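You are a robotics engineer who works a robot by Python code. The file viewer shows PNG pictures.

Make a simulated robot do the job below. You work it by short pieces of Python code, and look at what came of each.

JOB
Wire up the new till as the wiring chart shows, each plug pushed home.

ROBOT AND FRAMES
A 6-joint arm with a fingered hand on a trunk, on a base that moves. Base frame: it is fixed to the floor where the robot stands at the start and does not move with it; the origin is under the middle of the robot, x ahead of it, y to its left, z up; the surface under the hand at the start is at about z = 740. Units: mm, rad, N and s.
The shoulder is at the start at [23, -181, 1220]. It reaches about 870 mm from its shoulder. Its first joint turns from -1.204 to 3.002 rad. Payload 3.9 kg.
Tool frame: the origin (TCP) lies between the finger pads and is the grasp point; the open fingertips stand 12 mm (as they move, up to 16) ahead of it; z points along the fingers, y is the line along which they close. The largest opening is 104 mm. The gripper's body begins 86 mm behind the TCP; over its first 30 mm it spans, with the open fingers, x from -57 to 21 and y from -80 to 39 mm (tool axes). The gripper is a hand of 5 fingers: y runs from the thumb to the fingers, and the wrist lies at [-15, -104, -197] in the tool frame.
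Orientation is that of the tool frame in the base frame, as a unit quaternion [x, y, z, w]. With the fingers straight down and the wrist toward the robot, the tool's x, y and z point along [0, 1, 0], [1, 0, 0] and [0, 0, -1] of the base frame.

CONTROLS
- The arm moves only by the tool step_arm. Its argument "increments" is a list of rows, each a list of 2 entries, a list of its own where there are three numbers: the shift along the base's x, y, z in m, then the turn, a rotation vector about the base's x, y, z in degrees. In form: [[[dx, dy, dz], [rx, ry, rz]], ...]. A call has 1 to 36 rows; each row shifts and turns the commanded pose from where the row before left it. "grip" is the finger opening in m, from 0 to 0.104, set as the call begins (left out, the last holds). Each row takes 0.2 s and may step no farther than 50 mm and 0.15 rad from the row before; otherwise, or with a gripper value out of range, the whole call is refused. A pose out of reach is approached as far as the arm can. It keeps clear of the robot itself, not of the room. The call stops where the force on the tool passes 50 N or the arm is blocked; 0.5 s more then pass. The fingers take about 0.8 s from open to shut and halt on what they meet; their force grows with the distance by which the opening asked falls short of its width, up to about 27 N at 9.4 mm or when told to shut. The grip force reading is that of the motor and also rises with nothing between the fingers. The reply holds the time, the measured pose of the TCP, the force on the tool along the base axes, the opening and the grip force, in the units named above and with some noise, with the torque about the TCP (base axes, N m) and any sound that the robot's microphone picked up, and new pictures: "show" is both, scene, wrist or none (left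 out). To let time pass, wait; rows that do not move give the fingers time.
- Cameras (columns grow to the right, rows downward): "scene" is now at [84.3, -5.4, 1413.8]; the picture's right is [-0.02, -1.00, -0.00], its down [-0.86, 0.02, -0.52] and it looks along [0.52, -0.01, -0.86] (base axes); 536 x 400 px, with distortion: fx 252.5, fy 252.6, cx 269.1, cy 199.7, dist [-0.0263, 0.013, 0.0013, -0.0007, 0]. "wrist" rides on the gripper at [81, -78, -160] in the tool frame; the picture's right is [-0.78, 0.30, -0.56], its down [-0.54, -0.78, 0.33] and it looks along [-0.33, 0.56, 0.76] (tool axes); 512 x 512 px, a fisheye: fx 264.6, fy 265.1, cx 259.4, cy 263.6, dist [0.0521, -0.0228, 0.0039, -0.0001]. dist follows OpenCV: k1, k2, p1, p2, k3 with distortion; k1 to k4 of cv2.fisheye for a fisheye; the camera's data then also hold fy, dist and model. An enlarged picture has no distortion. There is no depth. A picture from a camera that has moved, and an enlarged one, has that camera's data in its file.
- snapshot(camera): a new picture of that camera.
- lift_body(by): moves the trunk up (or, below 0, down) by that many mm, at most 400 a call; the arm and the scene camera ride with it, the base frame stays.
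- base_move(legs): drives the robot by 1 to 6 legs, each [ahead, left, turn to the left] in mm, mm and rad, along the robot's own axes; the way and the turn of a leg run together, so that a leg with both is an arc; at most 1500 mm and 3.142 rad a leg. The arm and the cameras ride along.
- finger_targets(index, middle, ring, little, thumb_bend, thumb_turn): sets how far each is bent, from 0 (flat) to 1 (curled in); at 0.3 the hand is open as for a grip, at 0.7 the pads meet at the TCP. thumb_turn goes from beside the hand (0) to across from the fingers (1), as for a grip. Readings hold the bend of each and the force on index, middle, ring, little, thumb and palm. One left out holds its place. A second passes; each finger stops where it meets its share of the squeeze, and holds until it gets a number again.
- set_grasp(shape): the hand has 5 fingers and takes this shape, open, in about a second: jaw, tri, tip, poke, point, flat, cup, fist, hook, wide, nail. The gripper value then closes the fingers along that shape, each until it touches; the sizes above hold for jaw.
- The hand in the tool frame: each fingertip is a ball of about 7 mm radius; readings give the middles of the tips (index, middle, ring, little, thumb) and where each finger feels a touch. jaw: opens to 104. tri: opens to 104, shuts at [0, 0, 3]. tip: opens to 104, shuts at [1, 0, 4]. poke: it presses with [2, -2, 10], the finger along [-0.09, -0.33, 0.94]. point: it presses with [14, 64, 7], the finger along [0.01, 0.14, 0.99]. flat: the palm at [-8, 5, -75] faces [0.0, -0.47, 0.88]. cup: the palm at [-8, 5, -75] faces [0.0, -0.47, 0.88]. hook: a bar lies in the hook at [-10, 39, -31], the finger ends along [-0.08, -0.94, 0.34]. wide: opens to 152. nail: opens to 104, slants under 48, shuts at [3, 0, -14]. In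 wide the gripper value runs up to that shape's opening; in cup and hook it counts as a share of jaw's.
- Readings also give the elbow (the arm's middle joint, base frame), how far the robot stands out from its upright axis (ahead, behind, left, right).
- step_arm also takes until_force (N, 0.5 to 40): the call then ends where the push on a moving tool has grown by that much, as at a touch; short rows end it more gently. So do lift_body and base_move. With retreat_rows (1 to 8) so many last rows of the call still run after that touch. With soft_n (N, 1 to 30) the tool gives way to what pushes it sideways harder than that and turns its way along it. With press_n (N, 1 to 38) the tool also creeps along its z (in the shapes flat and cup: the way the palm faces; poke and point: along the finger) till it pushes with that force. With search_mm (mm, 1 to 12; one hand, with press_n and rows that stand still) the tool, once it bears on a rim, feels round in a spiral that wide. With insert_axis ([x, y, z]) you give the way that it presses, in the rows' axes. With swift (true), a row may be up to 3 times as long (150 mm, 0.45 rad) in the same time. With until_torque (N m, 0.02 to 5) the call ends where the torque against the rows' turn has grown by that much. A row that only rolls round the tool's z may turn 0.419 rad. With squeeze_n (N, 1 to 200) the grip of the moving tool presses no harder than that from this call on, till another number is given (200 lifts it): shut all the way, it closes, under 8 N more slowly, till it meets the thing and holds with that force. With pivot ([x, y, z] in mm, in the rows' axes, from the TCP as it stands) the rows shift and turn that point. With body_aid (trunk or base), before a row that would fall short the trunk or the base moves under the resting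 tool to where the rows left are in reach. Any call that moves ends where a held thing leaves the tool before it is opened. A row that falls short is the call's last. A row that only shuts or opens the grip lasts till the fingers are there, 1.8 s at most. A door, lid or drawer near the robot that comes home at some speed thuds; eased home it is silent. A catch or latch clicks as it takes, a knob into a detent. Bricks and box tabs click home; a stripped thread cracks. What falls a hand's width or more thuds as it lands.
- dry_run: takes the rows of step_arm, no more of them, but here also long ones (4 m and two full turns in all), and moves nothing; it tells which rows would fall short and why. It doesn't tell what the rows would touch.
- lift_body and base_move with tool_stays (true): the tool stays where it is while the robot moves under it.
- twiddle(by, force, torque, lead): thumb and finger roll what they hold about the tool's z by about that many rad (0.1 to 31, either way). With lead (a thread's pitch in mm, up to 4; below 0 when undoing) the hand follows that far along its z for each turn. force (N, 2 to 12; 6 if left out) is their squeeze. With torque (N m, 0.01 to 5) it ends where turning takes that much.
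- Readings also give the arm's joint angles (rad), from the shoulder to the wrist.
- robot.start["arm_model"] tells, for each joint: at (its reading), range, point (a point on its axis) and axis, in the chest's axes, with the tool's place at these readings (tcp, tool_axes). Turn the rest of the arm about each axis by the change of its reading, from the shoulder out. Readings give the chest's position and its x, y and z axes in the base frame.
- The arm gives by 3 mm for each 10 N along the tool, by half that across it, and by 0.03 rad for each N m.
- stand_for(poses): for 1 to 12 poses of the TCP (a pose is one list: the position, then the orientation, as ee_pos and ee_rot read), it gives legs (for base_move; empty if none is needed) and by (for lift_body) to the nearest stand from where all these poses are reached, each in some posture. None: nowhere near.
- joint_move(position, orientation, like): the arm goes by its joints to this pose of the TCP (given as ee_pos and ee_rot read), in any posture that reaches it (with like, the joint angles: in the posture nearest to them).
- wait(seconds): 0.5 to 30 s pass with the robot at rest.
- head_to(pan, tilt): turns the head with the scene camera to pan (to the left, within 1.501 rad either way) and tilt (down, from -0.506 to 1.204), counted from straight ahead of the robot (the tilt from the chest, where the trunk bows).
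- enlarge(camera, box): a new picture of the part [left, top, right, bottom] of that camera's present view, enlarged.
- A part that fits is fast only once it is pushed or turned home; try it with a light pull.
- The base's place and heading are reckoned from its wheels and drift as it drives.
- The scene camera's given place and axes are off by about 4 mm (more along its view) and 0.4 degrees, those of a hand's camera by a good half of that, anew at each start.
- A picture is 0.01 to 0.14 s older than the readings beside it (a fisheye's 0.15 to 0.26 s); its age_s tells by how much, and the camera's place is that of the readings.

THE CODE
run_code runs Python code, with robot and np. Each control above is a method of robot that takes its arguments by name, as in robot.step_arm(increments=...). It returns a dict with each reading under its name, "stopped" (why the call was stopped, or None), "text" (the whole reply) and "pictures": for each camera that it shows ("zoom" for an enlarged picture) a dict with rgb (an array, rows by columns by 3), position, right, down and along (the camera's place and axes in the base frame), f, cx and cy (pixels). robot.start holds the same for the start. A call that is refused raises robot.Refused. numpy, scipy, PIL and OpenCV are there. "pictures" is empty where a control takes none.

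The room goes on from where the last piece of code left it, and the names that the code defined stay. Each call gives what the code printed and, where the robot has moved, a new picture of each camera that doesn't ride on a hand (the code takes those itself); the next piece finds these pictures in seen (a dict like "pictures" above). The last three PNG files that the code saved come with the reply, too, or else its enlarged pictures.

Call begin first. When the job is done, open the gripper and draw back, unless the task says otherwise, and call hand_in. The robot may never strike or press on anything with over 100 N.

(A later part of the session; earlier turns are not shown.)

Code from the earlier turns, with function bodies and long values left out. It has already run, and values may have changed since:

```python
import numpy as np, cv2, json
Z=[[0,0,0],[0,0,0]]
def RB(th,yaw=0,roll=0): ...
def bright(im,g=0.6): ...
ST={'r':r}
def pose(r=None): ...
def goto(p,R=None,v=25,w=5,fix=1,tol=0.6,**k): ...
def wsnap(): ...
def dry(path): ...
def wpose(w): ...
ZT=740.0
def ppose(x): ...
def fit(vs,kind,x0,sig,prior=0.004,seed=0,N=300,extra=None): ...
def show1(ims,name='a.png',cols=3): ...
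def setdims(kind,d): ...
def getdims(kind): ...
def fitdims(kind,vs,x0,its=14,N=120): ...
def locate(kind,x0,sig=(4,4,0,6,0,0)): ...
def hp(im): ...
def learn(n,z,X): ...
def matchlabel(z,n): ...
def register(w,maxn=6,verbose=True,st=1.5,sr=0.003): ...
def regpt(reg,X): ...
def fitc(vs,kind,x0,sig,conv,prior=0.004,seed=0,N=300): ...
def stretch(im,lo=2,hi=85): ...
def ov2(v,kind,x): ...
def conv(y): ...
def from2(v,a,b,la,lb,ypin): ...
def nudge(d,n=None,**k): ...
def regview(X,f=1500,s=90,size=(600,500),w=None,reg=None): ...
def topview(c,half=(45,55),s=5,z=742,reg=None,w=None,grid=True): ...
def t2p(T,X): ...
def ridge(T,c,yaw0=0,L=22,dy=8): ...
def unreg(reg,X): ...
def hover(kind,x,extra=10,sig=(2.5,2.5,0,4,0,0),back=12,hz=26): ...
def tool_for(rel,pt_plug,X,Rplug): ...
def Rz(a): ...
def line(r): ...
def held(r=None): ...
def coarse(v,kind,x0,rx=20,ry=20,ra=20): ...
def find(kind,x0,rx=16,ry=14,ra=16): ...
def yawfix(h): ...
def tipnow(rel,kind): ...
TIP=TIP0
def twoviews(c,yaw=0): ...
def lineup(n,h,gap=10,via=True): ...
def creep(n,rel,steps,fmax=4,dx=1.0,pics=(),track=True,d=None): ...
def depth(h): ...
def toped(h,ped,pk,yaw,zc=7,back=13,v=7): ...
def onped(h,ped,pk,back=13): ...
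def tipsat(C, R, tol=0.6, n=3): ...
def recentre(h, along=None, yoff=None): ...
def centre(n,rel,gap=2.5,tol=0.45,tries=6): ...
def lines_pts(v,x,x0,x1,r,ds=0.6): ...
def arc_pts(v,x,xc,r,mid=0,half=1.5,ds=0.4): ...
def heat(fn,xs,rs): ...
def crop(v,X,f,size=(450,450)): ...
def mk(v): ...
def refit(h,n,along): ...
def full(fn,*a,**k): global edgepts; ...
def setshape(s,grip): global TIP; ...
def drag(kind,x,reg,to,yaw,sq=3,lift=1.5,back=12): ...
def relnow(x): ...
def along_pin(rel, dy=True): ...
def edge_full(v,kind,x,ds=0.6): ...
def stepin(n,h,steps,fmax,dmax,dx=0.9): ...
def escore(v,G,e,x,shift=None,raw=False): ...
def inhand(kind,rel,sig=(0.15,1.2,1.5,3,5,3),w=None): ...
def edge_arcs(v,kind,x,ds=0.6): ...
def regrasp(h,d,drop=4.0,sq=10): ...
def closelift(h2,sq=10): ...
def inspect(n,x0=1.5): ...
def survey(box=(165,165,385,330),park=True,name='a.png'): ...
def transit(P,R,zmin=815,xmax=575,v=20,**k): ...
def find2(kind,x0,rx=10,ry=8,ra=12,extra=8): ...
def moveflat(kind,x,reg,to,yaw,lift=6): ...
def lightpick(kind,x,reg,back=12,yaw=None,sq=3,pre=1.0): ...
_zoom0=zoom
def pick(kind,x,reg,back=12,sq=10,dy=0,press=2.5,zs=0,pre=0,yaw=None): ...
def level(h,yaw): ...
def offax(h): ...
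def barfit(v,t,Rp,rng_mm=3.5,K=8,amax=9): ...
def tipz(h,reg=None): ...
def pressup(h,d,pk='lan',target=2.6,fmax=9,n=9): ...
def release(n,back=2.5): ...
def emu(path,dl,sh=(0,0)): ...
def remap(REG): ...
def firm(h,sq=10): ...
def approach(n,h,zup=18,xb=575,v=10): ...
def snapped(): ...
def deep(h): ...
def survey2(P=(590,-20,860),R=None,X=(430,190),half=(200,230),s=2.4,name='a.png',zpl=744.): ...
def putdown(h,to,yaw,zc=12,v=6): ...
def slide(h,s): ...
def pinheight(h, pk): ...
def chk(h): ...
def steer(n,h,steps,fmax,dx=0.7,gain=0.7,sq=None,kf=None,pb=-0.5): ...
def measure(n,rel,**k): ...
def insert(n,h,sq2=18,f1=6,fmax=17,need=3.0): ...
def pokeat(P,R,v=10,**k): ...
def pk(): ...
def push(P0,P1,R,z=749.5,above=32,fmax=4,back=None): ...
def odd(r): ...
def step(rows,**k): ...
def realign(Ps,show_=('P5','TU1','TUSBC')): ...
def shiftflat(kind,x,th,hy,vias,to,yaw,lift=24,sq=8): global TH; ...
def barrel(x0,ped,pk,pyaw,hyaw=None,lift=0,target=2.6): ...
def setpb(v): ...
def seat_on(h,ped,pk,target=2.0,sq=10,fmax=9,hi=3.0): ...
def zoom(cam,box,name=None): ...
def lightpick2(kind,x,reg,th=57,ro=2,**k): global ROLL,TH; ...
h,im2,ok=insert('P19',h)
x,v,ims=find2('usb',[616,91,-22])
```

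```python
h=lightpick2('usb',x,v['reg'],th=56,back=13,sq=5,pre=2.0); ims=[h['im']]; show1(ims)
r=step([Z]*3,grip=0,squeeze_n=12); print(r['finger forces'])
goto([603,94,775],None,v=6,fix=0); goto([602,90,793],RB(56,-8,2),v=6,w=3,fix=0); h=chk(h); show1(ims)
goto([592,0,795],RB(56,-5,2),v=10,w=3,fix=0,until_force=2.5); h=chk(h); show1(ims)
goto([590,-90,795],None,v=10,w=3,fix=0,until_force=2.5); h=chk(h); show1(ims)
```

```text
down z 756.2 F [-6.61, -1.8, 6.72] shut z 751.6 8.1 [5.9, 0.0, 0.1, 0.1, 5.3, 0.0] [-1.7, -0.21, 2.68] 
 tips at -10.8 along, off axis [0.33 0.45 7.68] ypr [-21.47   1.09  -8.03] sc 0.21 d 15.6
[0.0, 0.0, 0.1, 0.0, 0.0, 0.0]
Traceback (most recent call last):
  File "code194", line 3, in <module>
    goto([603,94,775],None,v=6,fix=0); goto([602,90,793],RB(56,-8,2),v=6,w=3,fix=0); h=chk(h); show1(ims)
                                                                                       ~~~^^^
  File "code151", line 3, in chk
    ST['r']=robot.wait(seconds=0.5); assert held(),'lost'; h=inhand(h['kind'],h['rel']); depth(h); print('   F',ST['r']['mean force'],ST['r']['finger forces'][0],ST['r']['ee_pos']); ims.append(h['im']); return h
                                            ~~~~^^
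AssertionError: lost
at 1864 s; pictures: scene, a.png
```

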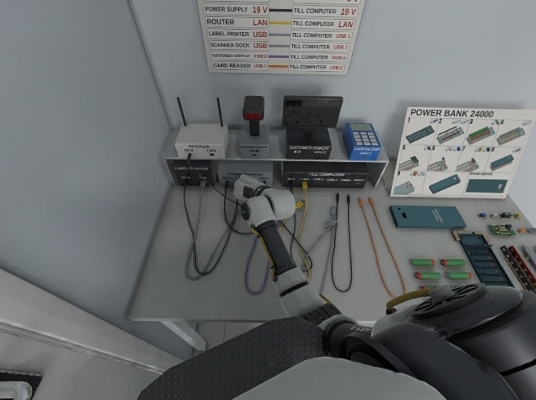

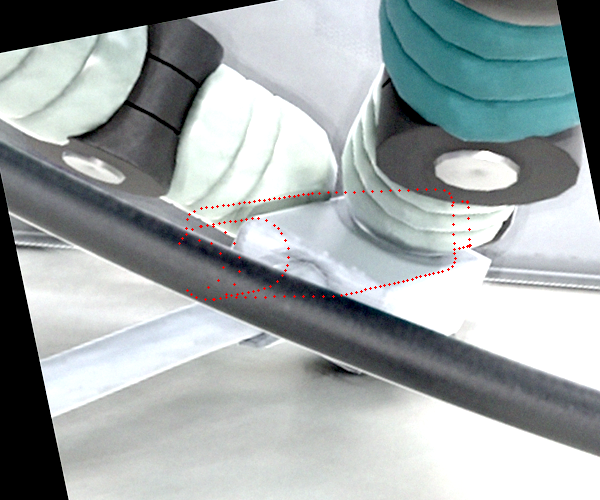

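```python
step([Z]*2,grip=0.024); goto([590,85,802],RB(28,-5),fix=0); ST['r']=robot.wait(seconds=0.5); v1=regview([612,100,752],f=1100,s=150); x,sc=coarse(v1,'usb',[620,94,744,-18,0,0],12,12,16); print(x,sc); GA2=x; show1([ov2(v1,'usb',x)])
```

```text
[615.42  85.09 744.   -23.7   -0.     0.  ] 0.41140537996332405
at 1869 s; pictures: scene, a.png
```

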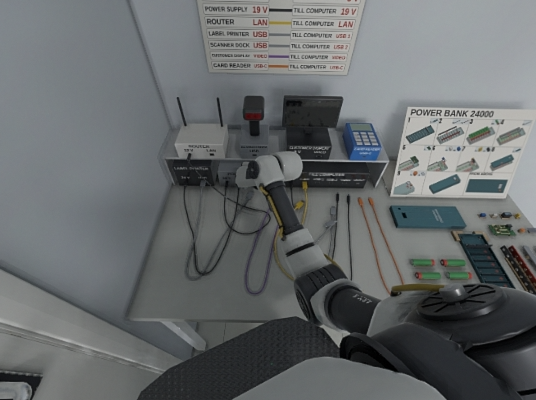

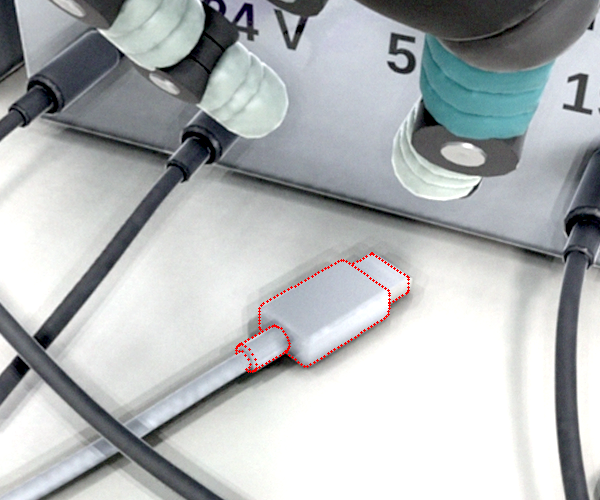

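```python
def tipsnow():
    ST['r']=robot.wait(seconds=0.5); w=wsnap(); reg=register(w,verbose=False,maxn=4); p0,R0=wpose(w); f=np.array(ST['r']['fingertips']); return regpt(reg,p0+R0@f[0]),regpt(reg,p0+R0@f[4])
def pick3(kind,x,reg,th=56,ro=2,yaw=None,back=13,sq=4,pre=1.5,zmax=None,fmax=7):
    t,Rp=ppose(x); C=unreg(reg,t+Rp@[-back,0,0]); R=RB(th,x[3] if yaw is None else yaw,ro); zexp=5.4+6.2*np.cos(np.radians(th)); C[2]=ZT+zexp
    goto(C+[0,0,18]-R@TIP,R,fix=0); r=goto(C+[0,0,5]-R@TIP,R,tol=1.2,v=6)
    for i in range(4):
        r=step([[[0,0,-0.001],[0,0,0]]]*12,until_force=2.2); r=step([[[0,0,-pre/1000 if i==0 else 0],[0,0,0]],Z,Z]); a,b=tipsnow(); F=np.array(ST['r']['mean force']); zz=(a[2]+b[2])/2-ZT
        print(f' down: tips z {a[2]-ZT:.1f} {b[2]-ZT:.1f} (table {zexp:.1f}) F {F} ff {ST["r"]["finger forces"]}')
        if zz<zexp+0.9 or np.linalg.norm(F)>fmax: break
    if zz>zexp+1.6: nudge([0,0,20]); raise RuntimeError('tips too high')
    r=step([Z]*4,grip=0.0,squeeze_n=sq); rel=along_pin(relnow(x))
    r=step([[[-0.0005,0,0.003],[0,0,0]]]*2+[Z]*2); assert held(),'not held'
    h=inhand(kind,rel); depth(h); return h
x,v,ims=find2('usb',[GA2[0],GA2[1],GA2[3]+6],ra=12); h=pick3('usb',x,v['reg'],th=55,yaw=-11,back=14,sq=5); show1(ims+[h['im']])
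```

```text
find [615.41  84.96 744.   -23.32  -0.     0.  ] 0.37 [1.04 0.85 1.64]
 find2 [615.46  84.97 744.16 -22.9   -0.     0.  ] 0.41
 down: tips z 9.9 10.2 (table 9.0) F [-0.01 -0.18  2.84] ff [0.1, 0.1, 0.0, 0.0, 2.6, 0.0]
 down: tips z 10.3 10.2 (table 9.0) F [-1.24 -0.02  3.45] ff [0.0, 0.1, 0.1, 0.0, 2.9, 0.1]
 down: tips z 11.3 9.9 (table 9.0) F [-0.73 -0.28  3.7 ] ff [0.0, 0.0, 0.1, 0.0, 2.8, 0.1]
 down: tips z 10.7 10.4 (table 9.0) F [-0.15 -0.56  3.07] ff [0.0, 0.0, 0.1, 0.1, 2.8, 0.0]
Traceback (most recent call last):
  File "code196", line 14, in <module>
    x,v,ims=find2('usb',[GA2[0],GA2[1],GA2[3]+6],ra=12); h=pick3('usb',x,v['reg'],th=55,yaw=-11,back=14,sq=5); show1(ims+[h['im']])
                                                           ~~~~~^^^^^^^^^^^^^^^^^^^^^^^^^^^^^^^^^^^^^^^^^^^^^
  File "code196", line 10, in pick3
    if zz>zexp+1.6: nudge([0,0,20]); raise RuntimeError('tips too high')
                                     ^^^^^^^^^^^^^^^^^^^^^^^^^^^^^^^^^^^
RuntimeError: tips too high
at 1889 s; pictures: scene, 6501_zoom.png, 6502_zoom.png, 6503_zoom.png
```

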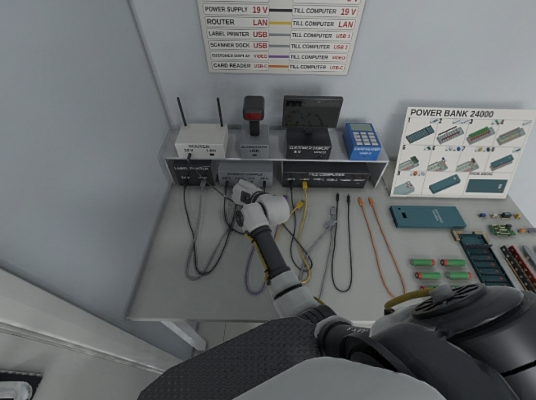

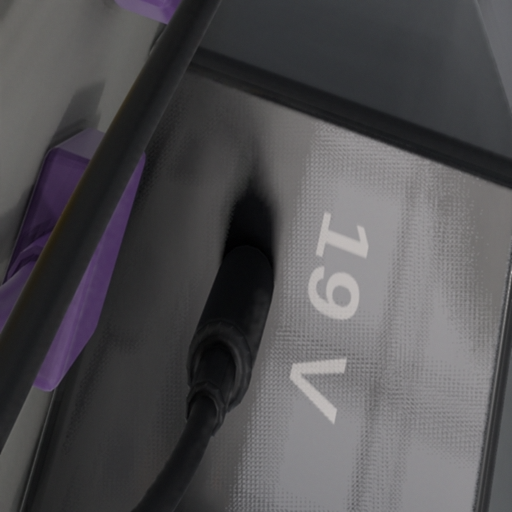

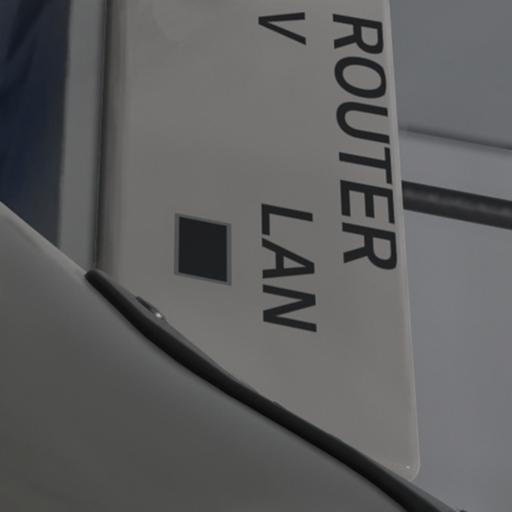

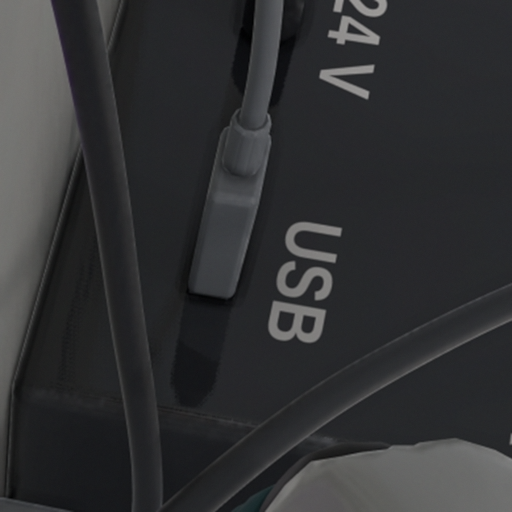

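```python
def zoom(cam,box,name=None):
    import os
    if not ST.get('png'): pass
    return _zoom0(cam,box,name)
def pick3(kind,x,reg,th=56,ro=1,yaw=None,back=13,sq=4,pre=2.0,fmax=7):
    t,Rp=ppose(x); C=unreg(reg,t+Rp@[-back,0,0]); R=RB(th,x[3] if yaw is None else yaw,ro); zexp=5.4+6.2*np.cos(np.radians(th)); C[2]=ZT+zexp
    goto(C+[0,0,18]-R@TIP,R,fix=0); r=goto(C+[0,0,5]-R@TIP,R,tol=1.2,v=6)
    for i in range(3):
        r=step([[[0,0,-0.001],[0,0,0]]]*12,until_force=2.2); r=step([[[0,0,-pre/1000 if i==0 else 0],[0,0,0]],Z,Z]); a,b=tipsnow(); F=np.array(ST['r']['mean force']); zz=(a[2]+b[2])/2-ZT
        print(f' down: tips z {a[2]-ZT:.1f} {b[2]-ZT:.1f} (table {zexp:.1f}) F {F} ff {ST["r"]["finger forces"]}')
        if zz<zexp+1.7 or np.linalg.norm(F)>fmax: break
    if zz>zexp+2.5: nudge([0,0,20]); raise RuntimeError('tips too high')
    r=step([Z]*4,grip=0.0,squeeze_n=sq); rel=along_pin(relnow(x))
    r=step([[[-0.0005,0,0.003],[0,0,0]]]*2+[Z]*2); assert held(),'not held'
    h=inhand(kind,rel); depth(h); print('  ff',ST['r']['finger forces']); return h
show1([np.zeros((8,8,3),np.uint8)])
ST['r']=robot.wait(seconds=0.5); v=regview(x[:3]-[13,0,0],f=1900,s=72,size=(500,420)); x,sc=fit([v],'usb',x,[1.5,1.5,0,3,0,0]); print(x,sc)
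h=pick3('usb',x,v['reg'],th=56,yaw=-12,back=14,sq=5); ims=[h['im']]; show1(ims); assert h['sc']>0.33 and abs(h['x'][5])<8
goto([600,89,775],None,v=6,fix=0); goto([598,80,793],RB(56,-8,1),v=6,w=3,fix=0); h=chk(h); show1(ims)
goto([592,0,795],None,v=10,w=3,fix=0,until_force=2.5); h=chk(h); show1(ims)
goto([590,-90,795],None,v=10,w=3,fix=0,until_force=2.5); h=chk(h); show1(ims,cols=2)
```

```text
[614.32  84.77 744.16 -23.25  -0.     0.  ] 0.39396207010223505
 down: tips z 8.4 9.9 (table 8.9) F [-2.12 -0.02  4.25] ff [2.3, 0.0, 0.0, 0.0, 1.4, 0.0]
 tips at -11.7 along, off axis [0.29 0.94 5.12] ypr [-21.63  -0.84   0.7 ] sc 0.38 d 28.3
  ff [2.5, 0.0, 0.0, 0.0, 2.5, 0.0]
 tips at -11.5 along, off axis [-0.76  0.73  4.81] ypr [-17.18 -11.08   1.62] sc 0.38 d 28.6
   F [0.14, 0.04, -0.23] 2.6 [597.2, 80.4, 792.2]
 tips at -11.0 along, off axis [-1.64  0.79  4.81] ypr [-18.63 -20.59   2.21] sc 0.34 d 29.5
   F [-0.22, 0.29, -0.04] 3.0 [593.5, 0.8, 794.3]
 tips at -11.3 along, off axis [-1.46  0.82  5.28] ypr [-17.08 -17.28   2.78] sc 0.52 d 29.5
   F [-0.35, 0.07, 0.05] 2.8 [588.2, -89.6, 796.1]
at 1915 s; pictures: scene, a.png
```

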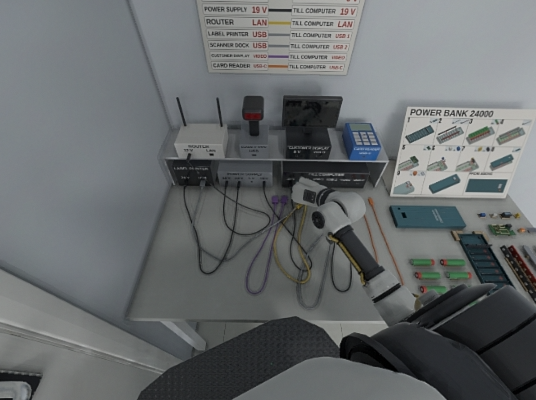

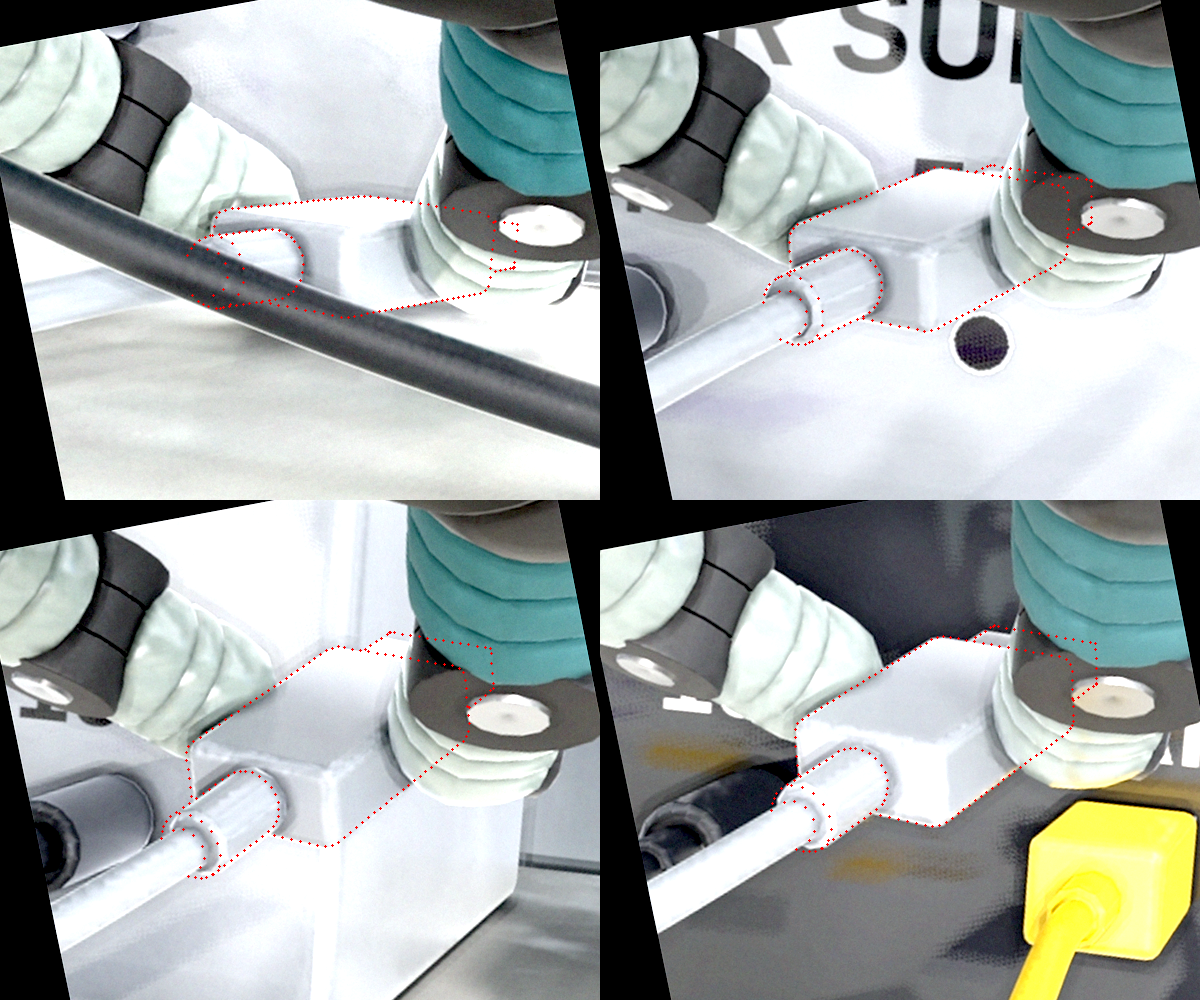

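```python
goto([575,-150,790],None,v=8,fix=0,until_force=2.5); h=chk(h)
GB2=np.array([553,-191,744,-4,0,0.]); toped(h,GB2,'usb',-12,zc=12,v=5); assert held()
h,GB2,d,pim=onped(h,GB2,'usb'); print(ST['r']['mean force']); show1([h['im'],pim])
```

```text
tips at -11.4 along, off axis [-1.37  0.72  5.48] ypr [-15.44 -15.46   2.  ] sc 0.49 d 29.5
   F [0.16, 0.08, -0.24] 2.8 [575.6, -151.4, 789.4]
 held True [537.3, -190.2, 772.7]
 tips at -11.6 along, off axis [-1.15  0.78  5.5 ] ypr [-11.31 -13.08  -1.09] sc 0.46 d 29.5
 ped [ 552.78 -194.62  744.     -8.65    0.      0.  ] 0.49 to go [ -0.98  -0.41 -14.78]
[-0.08, -0.06, -0.18]
at 1929 s; pictures: scene, a.png
```

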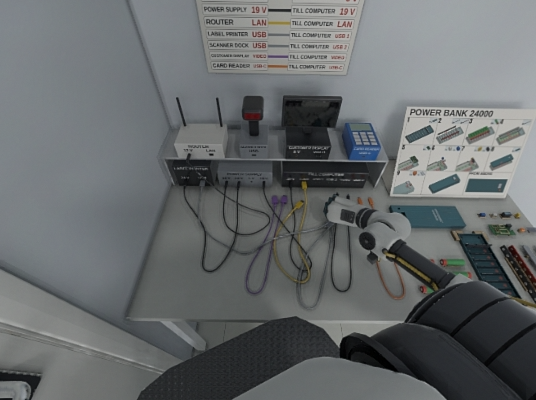

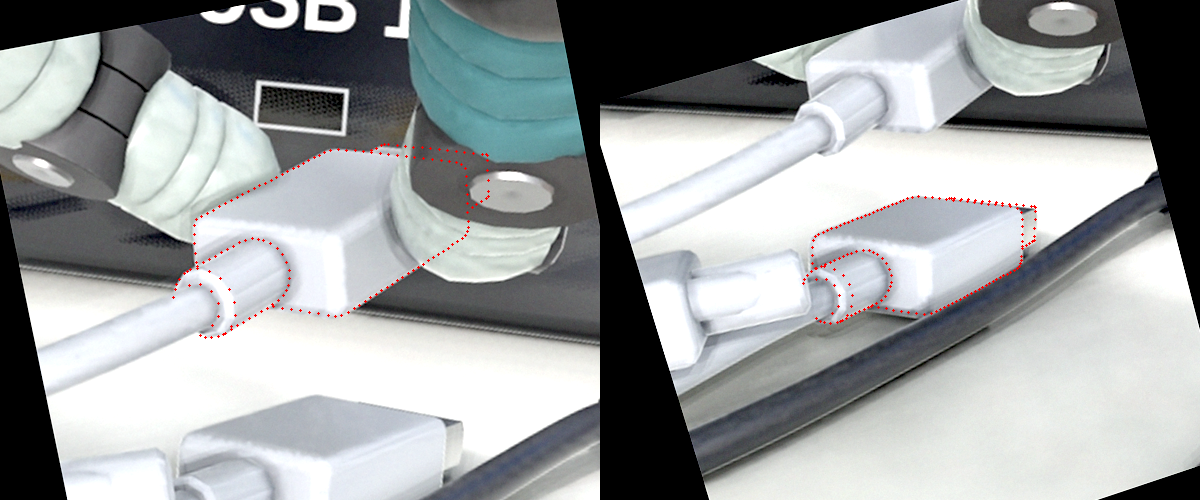

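```python
nudge(d*[1,1,0]); nudge(d*[0,0,1],n=6); h=level(h,h['x'][3])
h,im2=pressup(h,None,pk='usb',target=2.0,fmax=9,n=11); show1(im2[-1:]); r=step([Z]*4,grip=0,squeeze_n=12); h=firm(h,12); ims=im2[-1:]+[h['im']]; show1(ims); assert h['sc']>0.33 and offax(h)<4
h,im3=approach('TU1',h,zup=8,xb=580); w=wsnap(); register(w); show1(ims+im3[-1:])
```

```text
press F [0.36, -0.11, 2.14] ff 5.0,4.7 off 4.9 abs 5.1 d 26.0 ypr [-13.22   0.47   3.74] sc 0.43
  press F [-0.44, 0.18, 4.26] ff 5.2,4.9 off 4.0 abs 4.3 d 26.9 ypr [-13.61   0.41   3.8 ] sc 0.44
  press F [-0.37, 0.4, 4.54] ff 5.1,5.1 off 3.6 abs 3.8 d 26.9 ypr [-13.66   0.37   3.82] sc 0.44
  press F [0.14, 0.38, 4.53] ff 5.2,5.0 off 3.7 abs 3.8 d 26.1 ypr [-13.46   0.27   3.92] sc 0.45
  press F [-0.37, 0.22, 4.44] ff 5.3,5.1 off 2.5 abs 2.6 d 26.1 ypr [-13.6    0.24   4.01] sc 0.44
  press F [-0.56, 0.68, 4.79] ff 5.3,5.2 off 1.5 abs 1.7 d 26.1 ypr [-13.39   0.3    3.94] sc 0.45
 tips at -13.0 along, off axis [0.21 0.79 1.78] ypr [-12.84   1.05   1.74] sc 0.44 d 27.2
  ff [5.2, 0.1, 0.0, 0.0, 5.1, 0.0]
 TU1: err=[23.  -0.2 -2.7] ypr=[ 1.  -3.5 -1.3] sc=0.56 deep=-22.4 tips at -12.8 along, off axis [-0.13  0.77  1.9 ] ypr [ 0.98 -3.51 -1.28] sc 0.56 d 27.2
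[615.6, -150.4, 773.9] None [0.01, 0.01, -0.03] 11.7 5.2 [5.2, 0.1, 0.1, 0.1, 4.9, 0.0] [1.4, 12.9, 3.7] [-1.6, -13.9, 2.7] [[1.4, 7.9, 4.3], None, None, None, [-1.6, -8.2, 3.0]] None
 TU1: err=[ 6.7  0.8 -3.4] ypr=[ 2.8 -2.9 -0.8] sc=0.56 deep=-3.8 tips at -12.4 along, off axis [-0.13  0.27  2.27] ypr [ 2.81 -2.91 -0.81] sc 0.56 d 26.8
[615.6, -150.0, 774.1] None [0.05, -0.01, 0.01] 13.2 5.0 [5.3, 0.0, 0.1, 0.1, 5.3, 0.0] [1.4, 12.9, 3.7] [-1.6, -13.9, 2.7] [[0.6, 8.2, 3.1], None, None, None, [-1.0, -7.4, 3.3]] None
 TU1: err=[ 6.9  1.5 -2.9] ypr=[ 0.6 -1.7  0.3] sc=0.55 deep=-2.7 tips at -12.3 along, off axis [-0.07  0.29  2.3 ] ypr [ 0.63 -1.75  0.3 ] sc 0.55 d 26.8
 reg TVID:0.09 TVID*:0.09 TU2:0.10 TU2*:0.06 P19*:0.03 SUSB:0.17 SUSB*:0.14 P5*:0.09 [-0.04  0.06 -0.07] [1.01 0.13 0.15]
at 1952 s; pictures: scene, a.png
```

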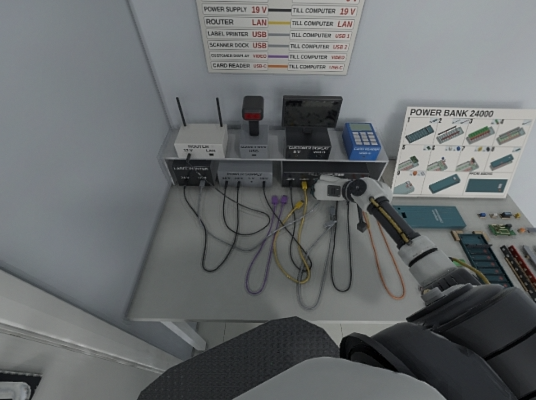

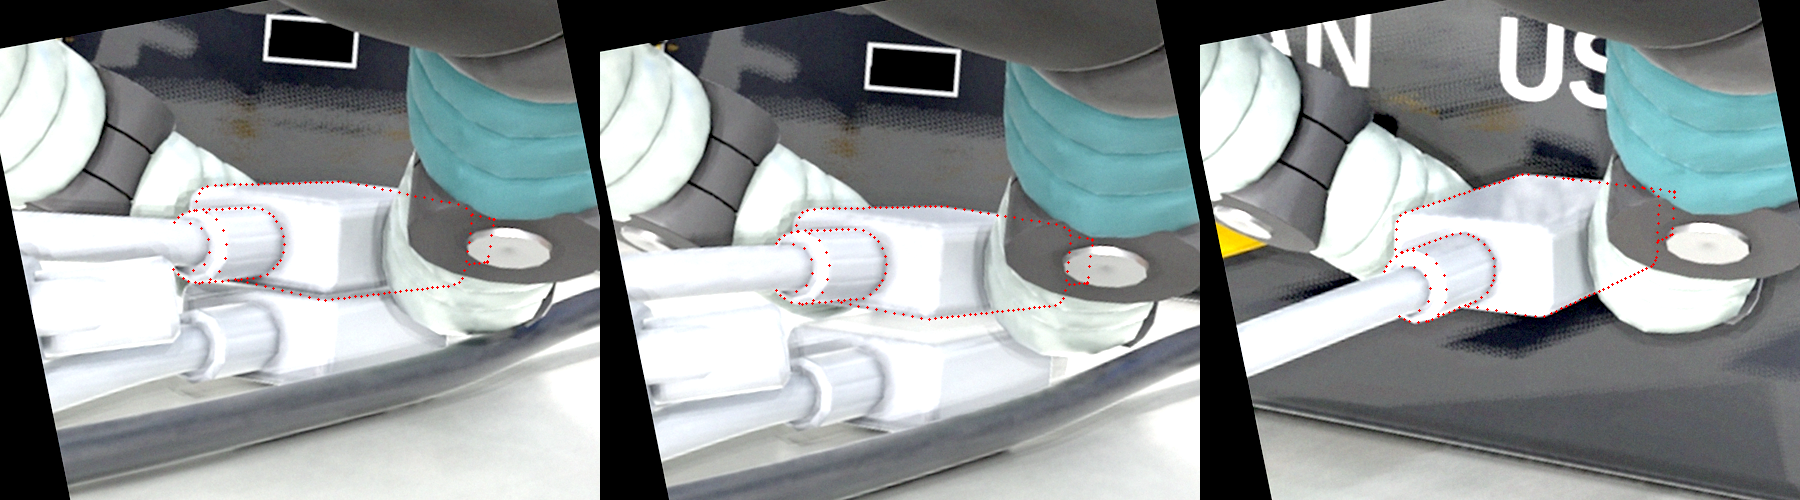

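```python
h,ims,ok=insert('TU1',h,sq2=20); print(ok)
if ok: ims.append(release('TU1'))
show1(ims[-3:])
```

```text
centred [1.96 0.1  0.31] 3
 TU1: err=[ 2.  -0.6 -0.7] ypr=[ 0.6 -4.4 -1.1] sc=0.54 deep=-2.5
 TU1: err=[ 1.   0.6 -0.3] ypr=[-1.  -4.4  1.1] sc=0.53 deep=0.1   F [-0.16, 0.18, -0.1] [-0.04, -0.01, -0.02] [5.3, 0.0, 0.1, 0.0, 5.2, 0.0] 
 TU1: err=[ 0.1  0.  -0.3] ypr=[-1.  -5.5 -1.4] sc=0.56 deep=0.1   F [-0.13, -0.2, -0.16] [-0.05, -0.01, 0.01] [5.4, 0.0, 0.1, 0.0, 5.4, 0.0] 
 TU1: err=[-0.5 -0.1 -0.2] ypr=[-1.4 -5.6 -0.5] sc=0.55 deep=0.4   F [-1.03, -0.15, -0.28] [0.06, 0.02, -0.05] [5.5, 0.0, 0.1, 0.0, 5.3, 0.0] 
 TU1: err=[-0.9 -0.2 -0.2] ypr=[-0.6 -5.3 -0.7] sc=0.55 deep=0.7   F [-1.62, 0.45, -0.18] [-0.05, -0.02, 0.0] [5.8, 0.1, 0.0, 0.1, 5.3, 0.1] 
 TU1: err=[-1.5 -0.5 -0.1] ypr=[-0.6 -2.4 -0.1] sc=0.52 deep=0.9   F [-2.1, 0.35, -0.4] 5.8 5.4 off 2.4
 TU1: err=[-2.1 -0.2 -0. ] ypr=[-1.1 -1.9 -2.4] sc=0.52 deep=1.8   F [-1.92, 0.2, -0.29] 5.3 5.3 off 2.5
 TU1: err=[-3.  -0.4 -0.1] ypr=[-1.1 -2.7 -1.8] sc=0.48 deep=2.3   F [-2.41, 0.6, -0.37] 7.5 7.4 off 3.0
 TU1: err=[-2.8 -0.3  0. ] ypr=[-2.3 -2.1 -1.5] sc=0.48 deep=2.4   F [-1.73, -0.12, -0.16] 6.1 6.1 off 2.8
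 TU1: err=[-3.7 -0.5  0.2] ypr=[-0.5 -1.5 -0.9] sc=0.51 deep=2.8   F [-3.09, 0.32, -0.46] 11.9 11.6 off 2.3
 TU1: err=[-3.7 -0.6  0.1] ypr=[-0.5 -1.4 -1. ] sc=0.52 deep=2.8   F [-3.03, -0.09, -0.64] 11.8 11.7 off 2.3
 TU1: err=[-4.1 -0.5  0.2] ypr=[-1.2 -1.  -0.9] sc=0.52 deep=3.2   F [-4.33, -0.05, -0.26] 11.9 12.0 off 2.4
 TU1: err=[-4.1 -0.5  0.2] ypr=[-1.2 -0.9 -0.5] sc=0.51 deep=3.2   F [-4.33, -0.1, -0.26] 11.8 12.0 off 2.4
 TU1: err=[-4.7 -0.6  0.3] ypr=[-2.  -0.6  0.2] sc=0.50 deep=3.6   F [-5.43, -0.01, -0.4] 12.0 12.4 off 2.0
 TU1: err=[-5.  -0.4  0.3] ypr=[-1.8 -0.4  0.5] sc=0.52 deep=4.1   F [-5.66, 0.64, -0.11] 12.6 12.0 off 2.0
 TU1: err=[-5.   0.2  0.2] ypr=[-2.4  0.7  1.3] sc=0.52 deep=5.2   F [-6.38, 1.12, -0.82] 12.4 11.3 off 2.5
 deep 4.124120930025215
 TU1: err=[-5.8 -0.5  0.2] ypr=[ 0.5 -2.2  0.3] sc=0.52 deep=4.8   F [-7.11, 0.72, 0.47] 20.1 19.3 off 2.4
 TU1: err=[-5.9 -1.4  0.4] ypr=[ 1.8 -1.8 -0.2] sc=0.52 deep=3.5   F [-8.3, 0.49, 0.23] 20.5 19.4 off 2.6
 TU1: err=[-6.4 -1.5  0.4] ypr=[ 1.  -1.7 -0.1] sc=0.49 deep=3.9   F [-8.38, 0.21, 0.61] 20.5 20.7 off 3.1
 TU1: err=[-6.7 -1.8  0.5] ypr=[ 0.7 -1.5  0.1] sc=0.50 deep=3.7   F [-9.42, 0.15, 0.66] 20.4 21.0 off 3.4
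 TU1: err=[-7.  -0.9  0.4] ypr=[-0.6 -2.1  0.7] sc=0.50 deep=5.4   F [-9.83, -0.27, 0.58] 20.3 20.6 off 3.0
 TU1: err=[-8.2 -0.3  0.3] ypr=[-2.7 -0.5  1.1] sc=0.50 deep=7.5   F [-11.7, 0.06, 0.51] 20.4 20.5 off 3.2
 TU1: err=[-8.5 -0.6  0.2] ypr=[-1.9 -0.9  0.7] sc=0.51 deep=7.5   F [-12.24, 0.55, 0.22] 20.8 20.2 off 3.4
   >> heard: snap
 TU1: err=[-10.8  -1.4   0.6] ypr=[-0.5  0.2  0.4] sc=0.48 deep=8.5   F [-9.04, 0.53, -0.43] 19.2 18.9 off 3.8
True
 home F [-9.4, -0.54, -0.09]
 seated TU1 gap [ 0.61  0.03 -0.2 ] [ 0.27  0.8  -0.76] 0.7
at 1991 s; pictures: scene, a.png
```

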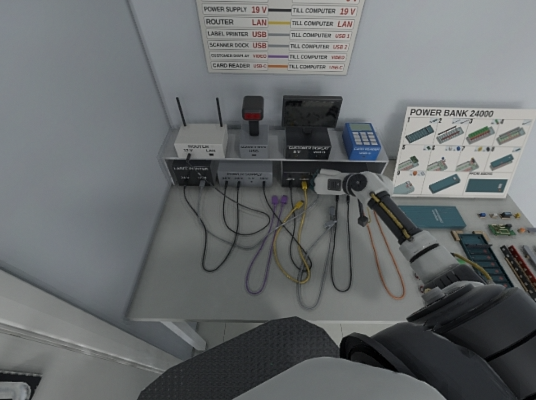

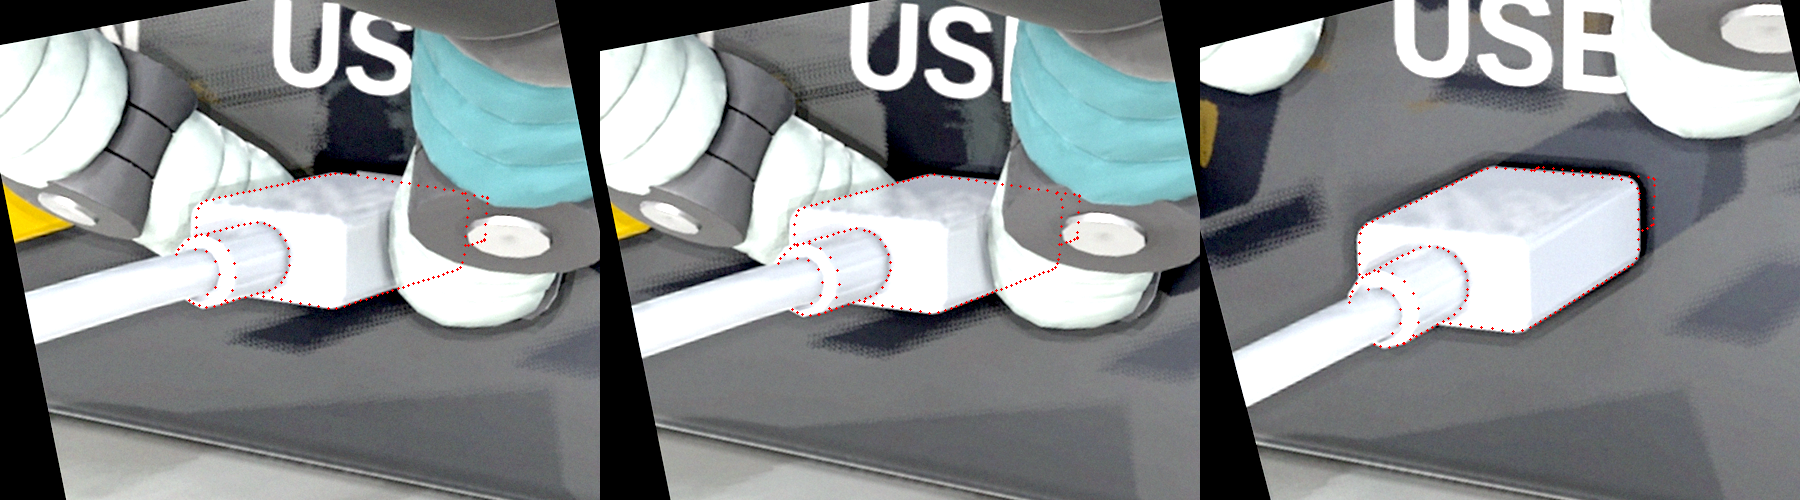

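```python
survey2(P=(560,-320,850),R=RB(30,-10),X=(430,-20),half=(340,230),s=2.0)
```

```text
at 1994 s; pictures: scene, a.png
```

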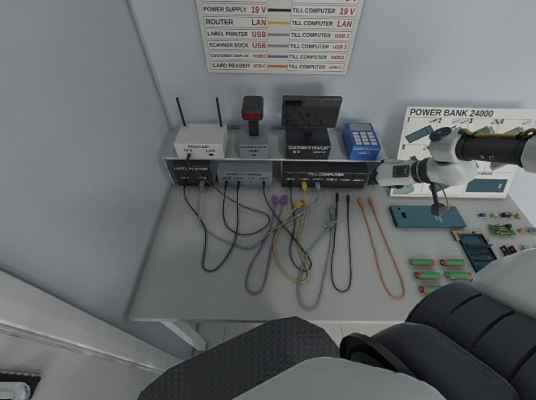

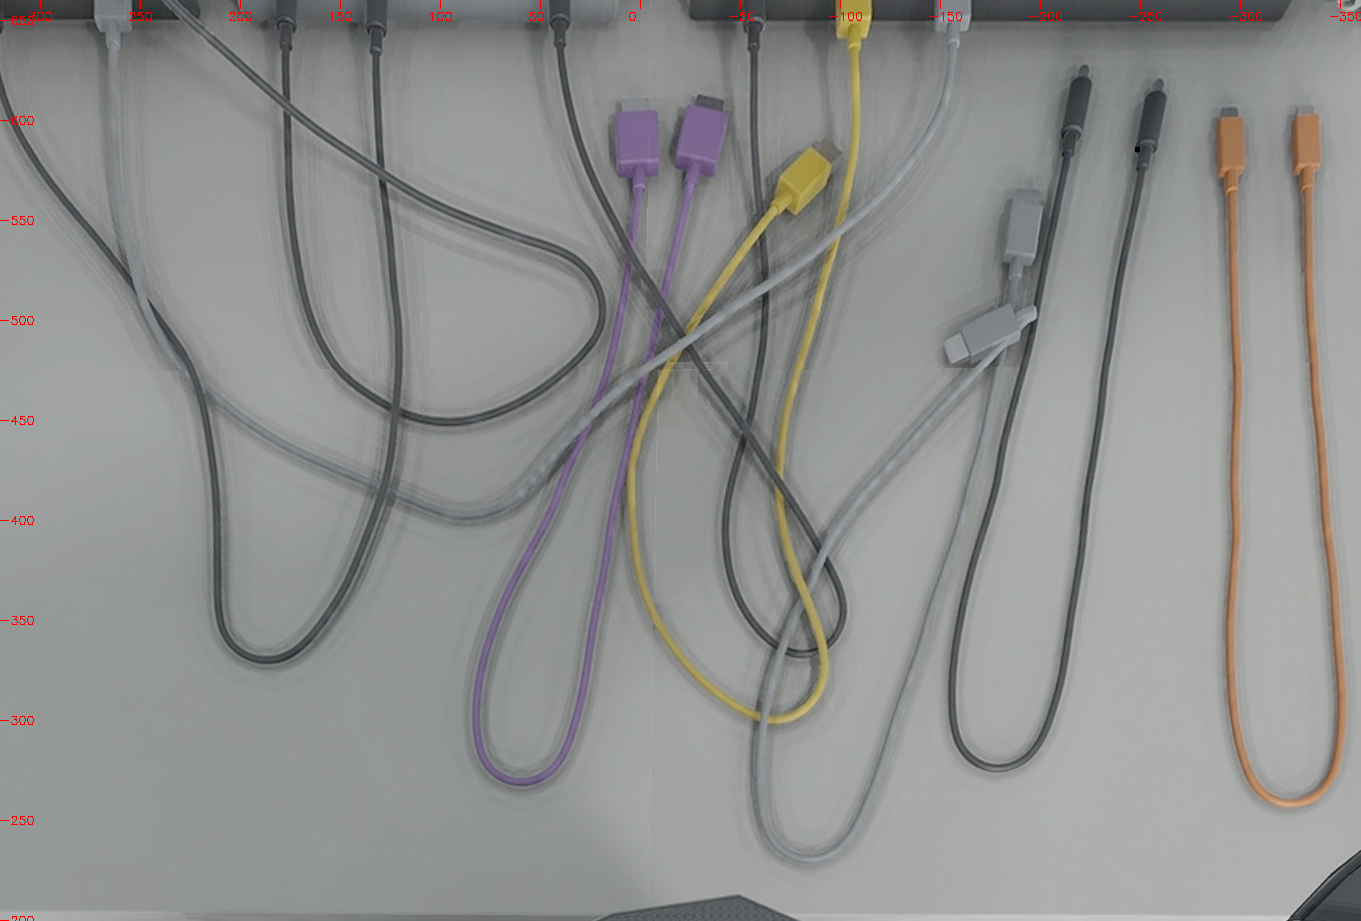

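```python
def seat_on(h,ped,pk,target=1.8,sq=10,fmax=8,hi=2.95,back=13):
    h,ped,d,pim=onped(h,ped,pk,back=back); ims=[pim]; show1(ims)
    assert h['sc']>0.33 and np.abs(d[:2]).max()<14 and offax(h)<7.5
    if np.abs(d[:2]).max()>5: nudge(d*[1,1,0]); h,ped,d,pim=onped(h,ped,pk,back=back)
    nudge(d*[1,1,0]); nudge(d*[0,0,1]); h=level(h,h['x'][3]) if abs(h['x'][4])>4 else h
    h,im2=pressup(h,None,pk=pk,target=target,fmax=fmax,n=11); ims+=im2[-1:]; show1(ims); assert offax(h)<5,'slipped'; h=firm(h,sq)
    for k in range(2):
        if offax(h)<hi or offax(h)>6: break
        step([Z]*3,grip=0,squeeze_n=4); h,ped,d,pim=onped(h,ped,pk,back=back); h,im2=pressup(h,d,pk=pk,target=target-0.6*(k+1),fmax=fmax,n=9); h=firm(h,sq)
    return h,ped,ims+[h['im']]
x,v,ims=find2('bar',[616,-221,-10]); show1(ims)
h=pick3('bar',x,v['reg'],th=56,ro=2,back=13,sq=3); ims+=[h['im']]; show1(ims)
toped(h,GB2,'usb',-8,zc=5,v=7,back=9); assert held()
h,GB2,im2=seat_on(h,GB2,'usb',back=9); show1(ims+im2)
```

```text
find [ 612.11 -221.54  745.4   -10.81   -0.      0.  ] 0.52 [ 1.49 -0.17  0.76]
 find2 [ 612.26 -221.49  745.4   -11.12    0.      0.  ] 0.52
 down: tips z 9.5 9.9 (table 8.9) F [-0.1  -0.66  5.02] ff [0.1, 0.0, 0.0, 0.0, 5.4, 0.0]
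 tips at -12.8 along, off axis [0.19 0.95 3.09] ypr [-10.76   0.21  -0.2 ] sc 0.48 d 20.0
  ff [5.2, 0.0, 0.0, 0.1, 5.4, 0.0]
 held True [544.0, -186.9, 764.0]
 tips at -12.8 along, off axis [0.14 1.06 3.22] ypr [-7.45  0.08  0.09] sc 0.53 d 20.0
 ped [ 551.37 -194.03  744.     -8.66   -0.      0.  ] 0.52 to go [-3.46  2.05 -5.09]
  press F [0.68, 0.09, 3.3] ff 5.7,5.7 off 3.1 abs 3.5 d 20.3 ypr [-6.46 -0.14  0.02] sc 0.53
  press F [0.54, -0.21, 3.64] ff 5.6,6.1 off 3.2 abs 3.6 d 20.2 ypr [-6.09  0.01  0.  ] sc 0.53
  press F [-0.48, -0.42, 5.46] ff 5.7,6.4 off 2.7 abs 3.1 d 20.2 ypr [-5.99 -0.16 -0.01] sc 0.53
  press F [0.03, -0.46, 5.7] ff 5.3,6.6 off 2.4 abs 2.8 d 20.2 ypr [-5.89 -0.21 -0.01] sc 0.53
  press F [0.92, -0.1, 4.8] ff 4.5,4.0 off 0.4 abs 1.3 d 15.1 ypr [-0.47  6.21  0.05] sc 0.28
 tips at -12.7 along, off axis [-0.7   2.51 -1.92] ypr [ 5.61 13.15  0.85] sc 0.33 d 8.3
  ff [0.1, 0.1, 0.0, 0.0, 0.1, 0.0]
at 2023 s; pictures: scene, a.png
```

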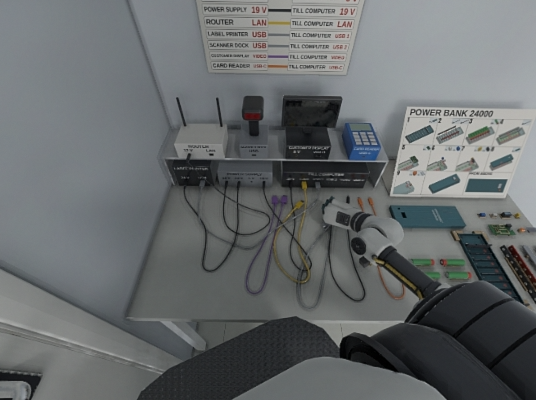

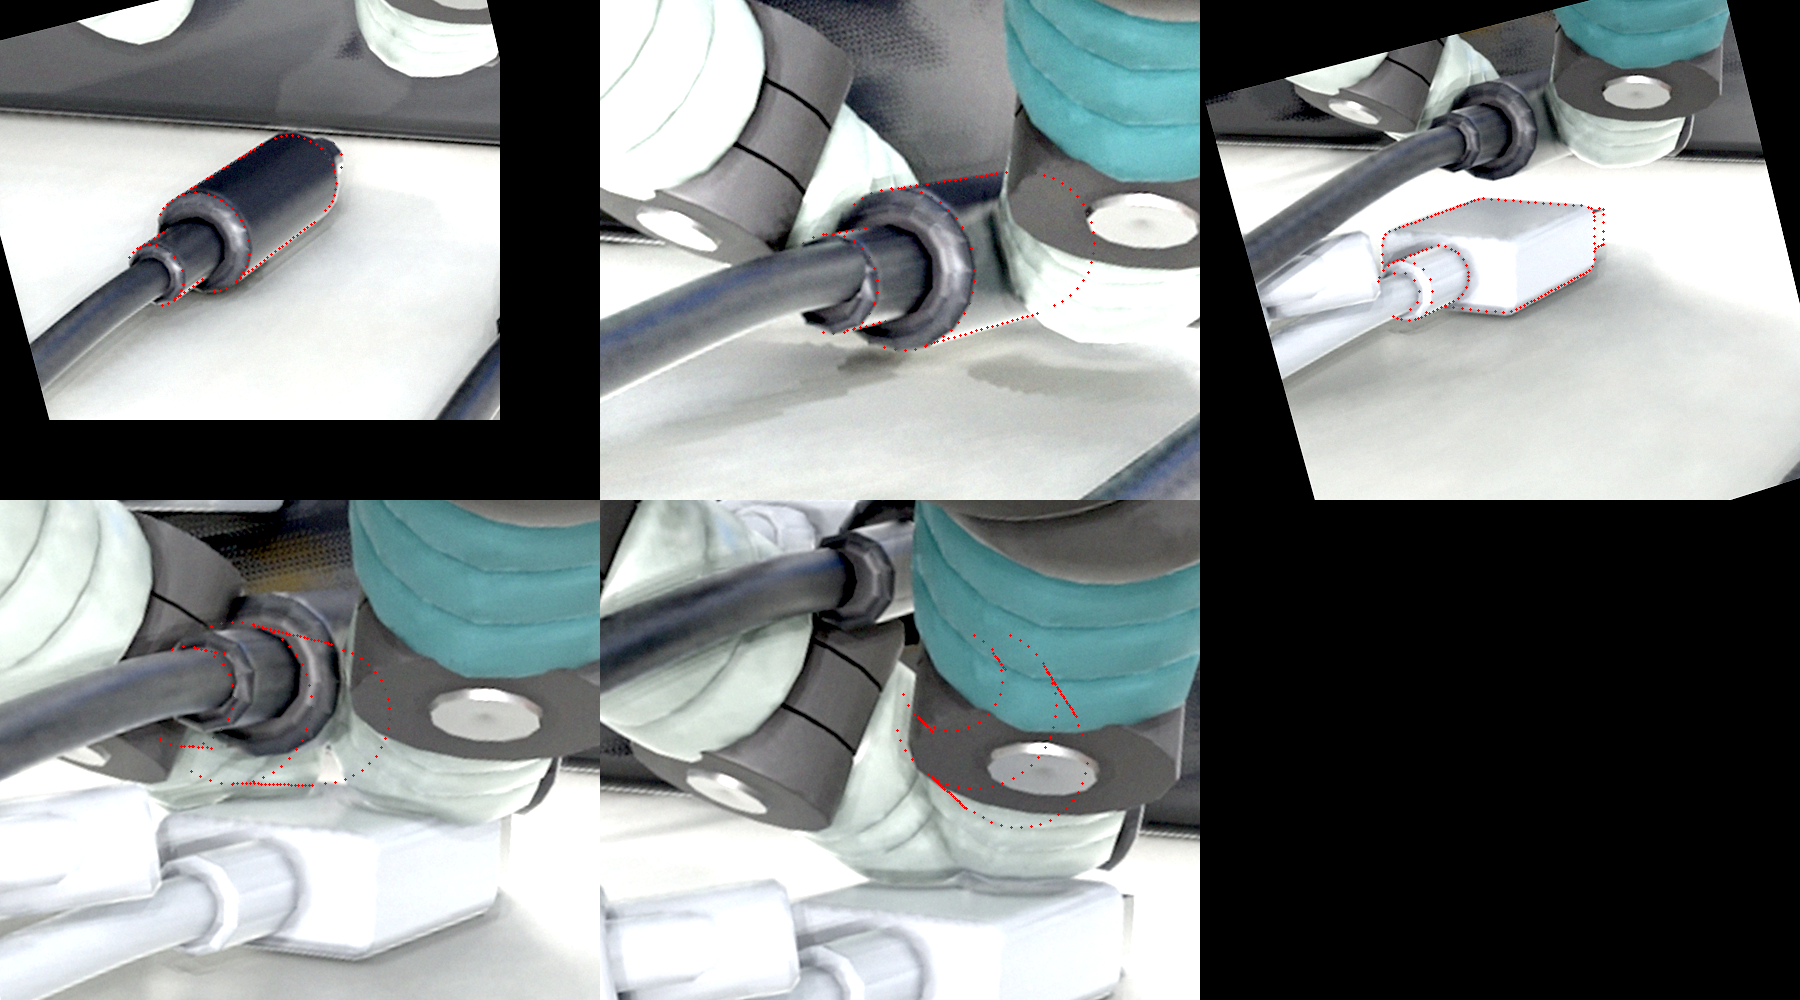

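```python
nudge([0,0,6]); goto([585,-215,765],None,v=5,fix=0); goto([588,-216,754],None,v=4,fix=0); r=step([[[0,0,-0.001],[0,0,0]]]*6,until_force=2)
r=step([Z]*6,grip=0.016); r=step([Z]*3,grip=0.026); r=nudge([-4,0,32]); goto([580,-215,802],RB(28,-5),fix=0,grip=0.019); ST['r']=robot.wait(seconds=0.5)
w=wsnap(); reg=register(w,verbose=False); T=topview((570,-215),half=(70,75),s=4,z=745,reg=reg,w=w); v1=regview([585,-220,748],f=800,s=200); show1([T['show'],bright(v1['rgb'])])
```

```text
at 2038 s; pictures: scene, a.png
```

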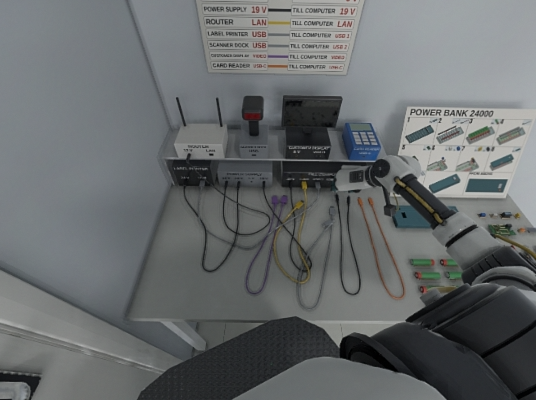

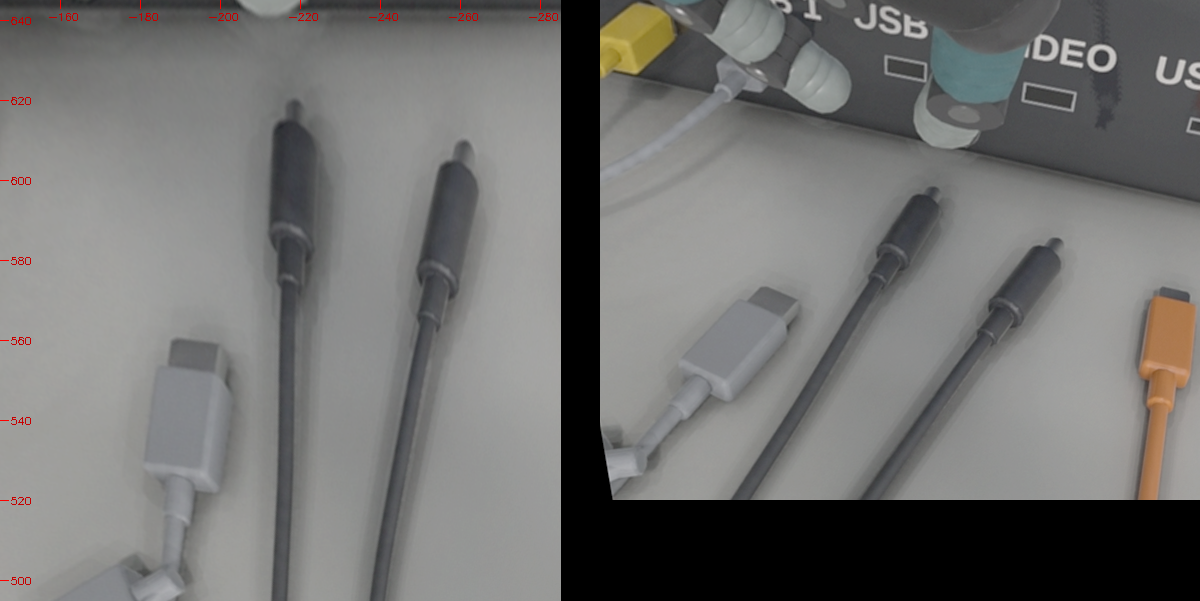

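```python
x,v,ims=find2('bar',[611,-218,-2],rx=6,ry=5,ra=8); show1(ims)
h=pick3('bar',x,v['reg'],th=58.5,ro=0.5,back=13,sq=3,pre=2.2); ims=[h['im']]; show1(ims); assert 1<offax(h)<3.4
r=step([Z]*2,grip=0,squeeze_n=10); goto([592,-215,810],None,v=12,fix=0); goto([588,-80,812],Rz(8)@pose()[1],v=18,fix=0,until_force=2.5); h=chk(h); show1(ims)
goto([590,80,800],None,v=18,fix=0,until_force=2.5); h=chk(h); show1(ims)
```

```text
find [ 608.87 -218.65  745.4    -2.      0.      0.  ] 0.54 [ 0.84 -0.81  0.59]
 find2 [ 608.48 -219.06  745.65   -2.33   -0.      0.  ] 0.55
 down: tips z 9.5 9.5 (table 8.6) F [-0.06  0.15  0.88] ff [0.0, 0.1, 0.0, 0.0, 0.8, 0.0]
 tips at -9.3 along, off axis [-0.03  0.73  3.91] ypr [-2.6  -0.95  0.08] sc 0.51 d 21.8
  ff [3.8, 0.0, 0.0, 0.0, 3.4, 0.1]
Traceback (most recent call last):
  File "code204", line 2, in <module>
    h=pick3('bar',x,v['reg'],th=58.5,ro=0.5,back=13,sq=3,pre=2.2); ims=[h['im']]; show1(ims); assert 1<offax(h)<3.4
                                                                                                     ^^^^^^^^^^^^^^
AssertionError
at 2050 s; pictures: scene, a.png
```

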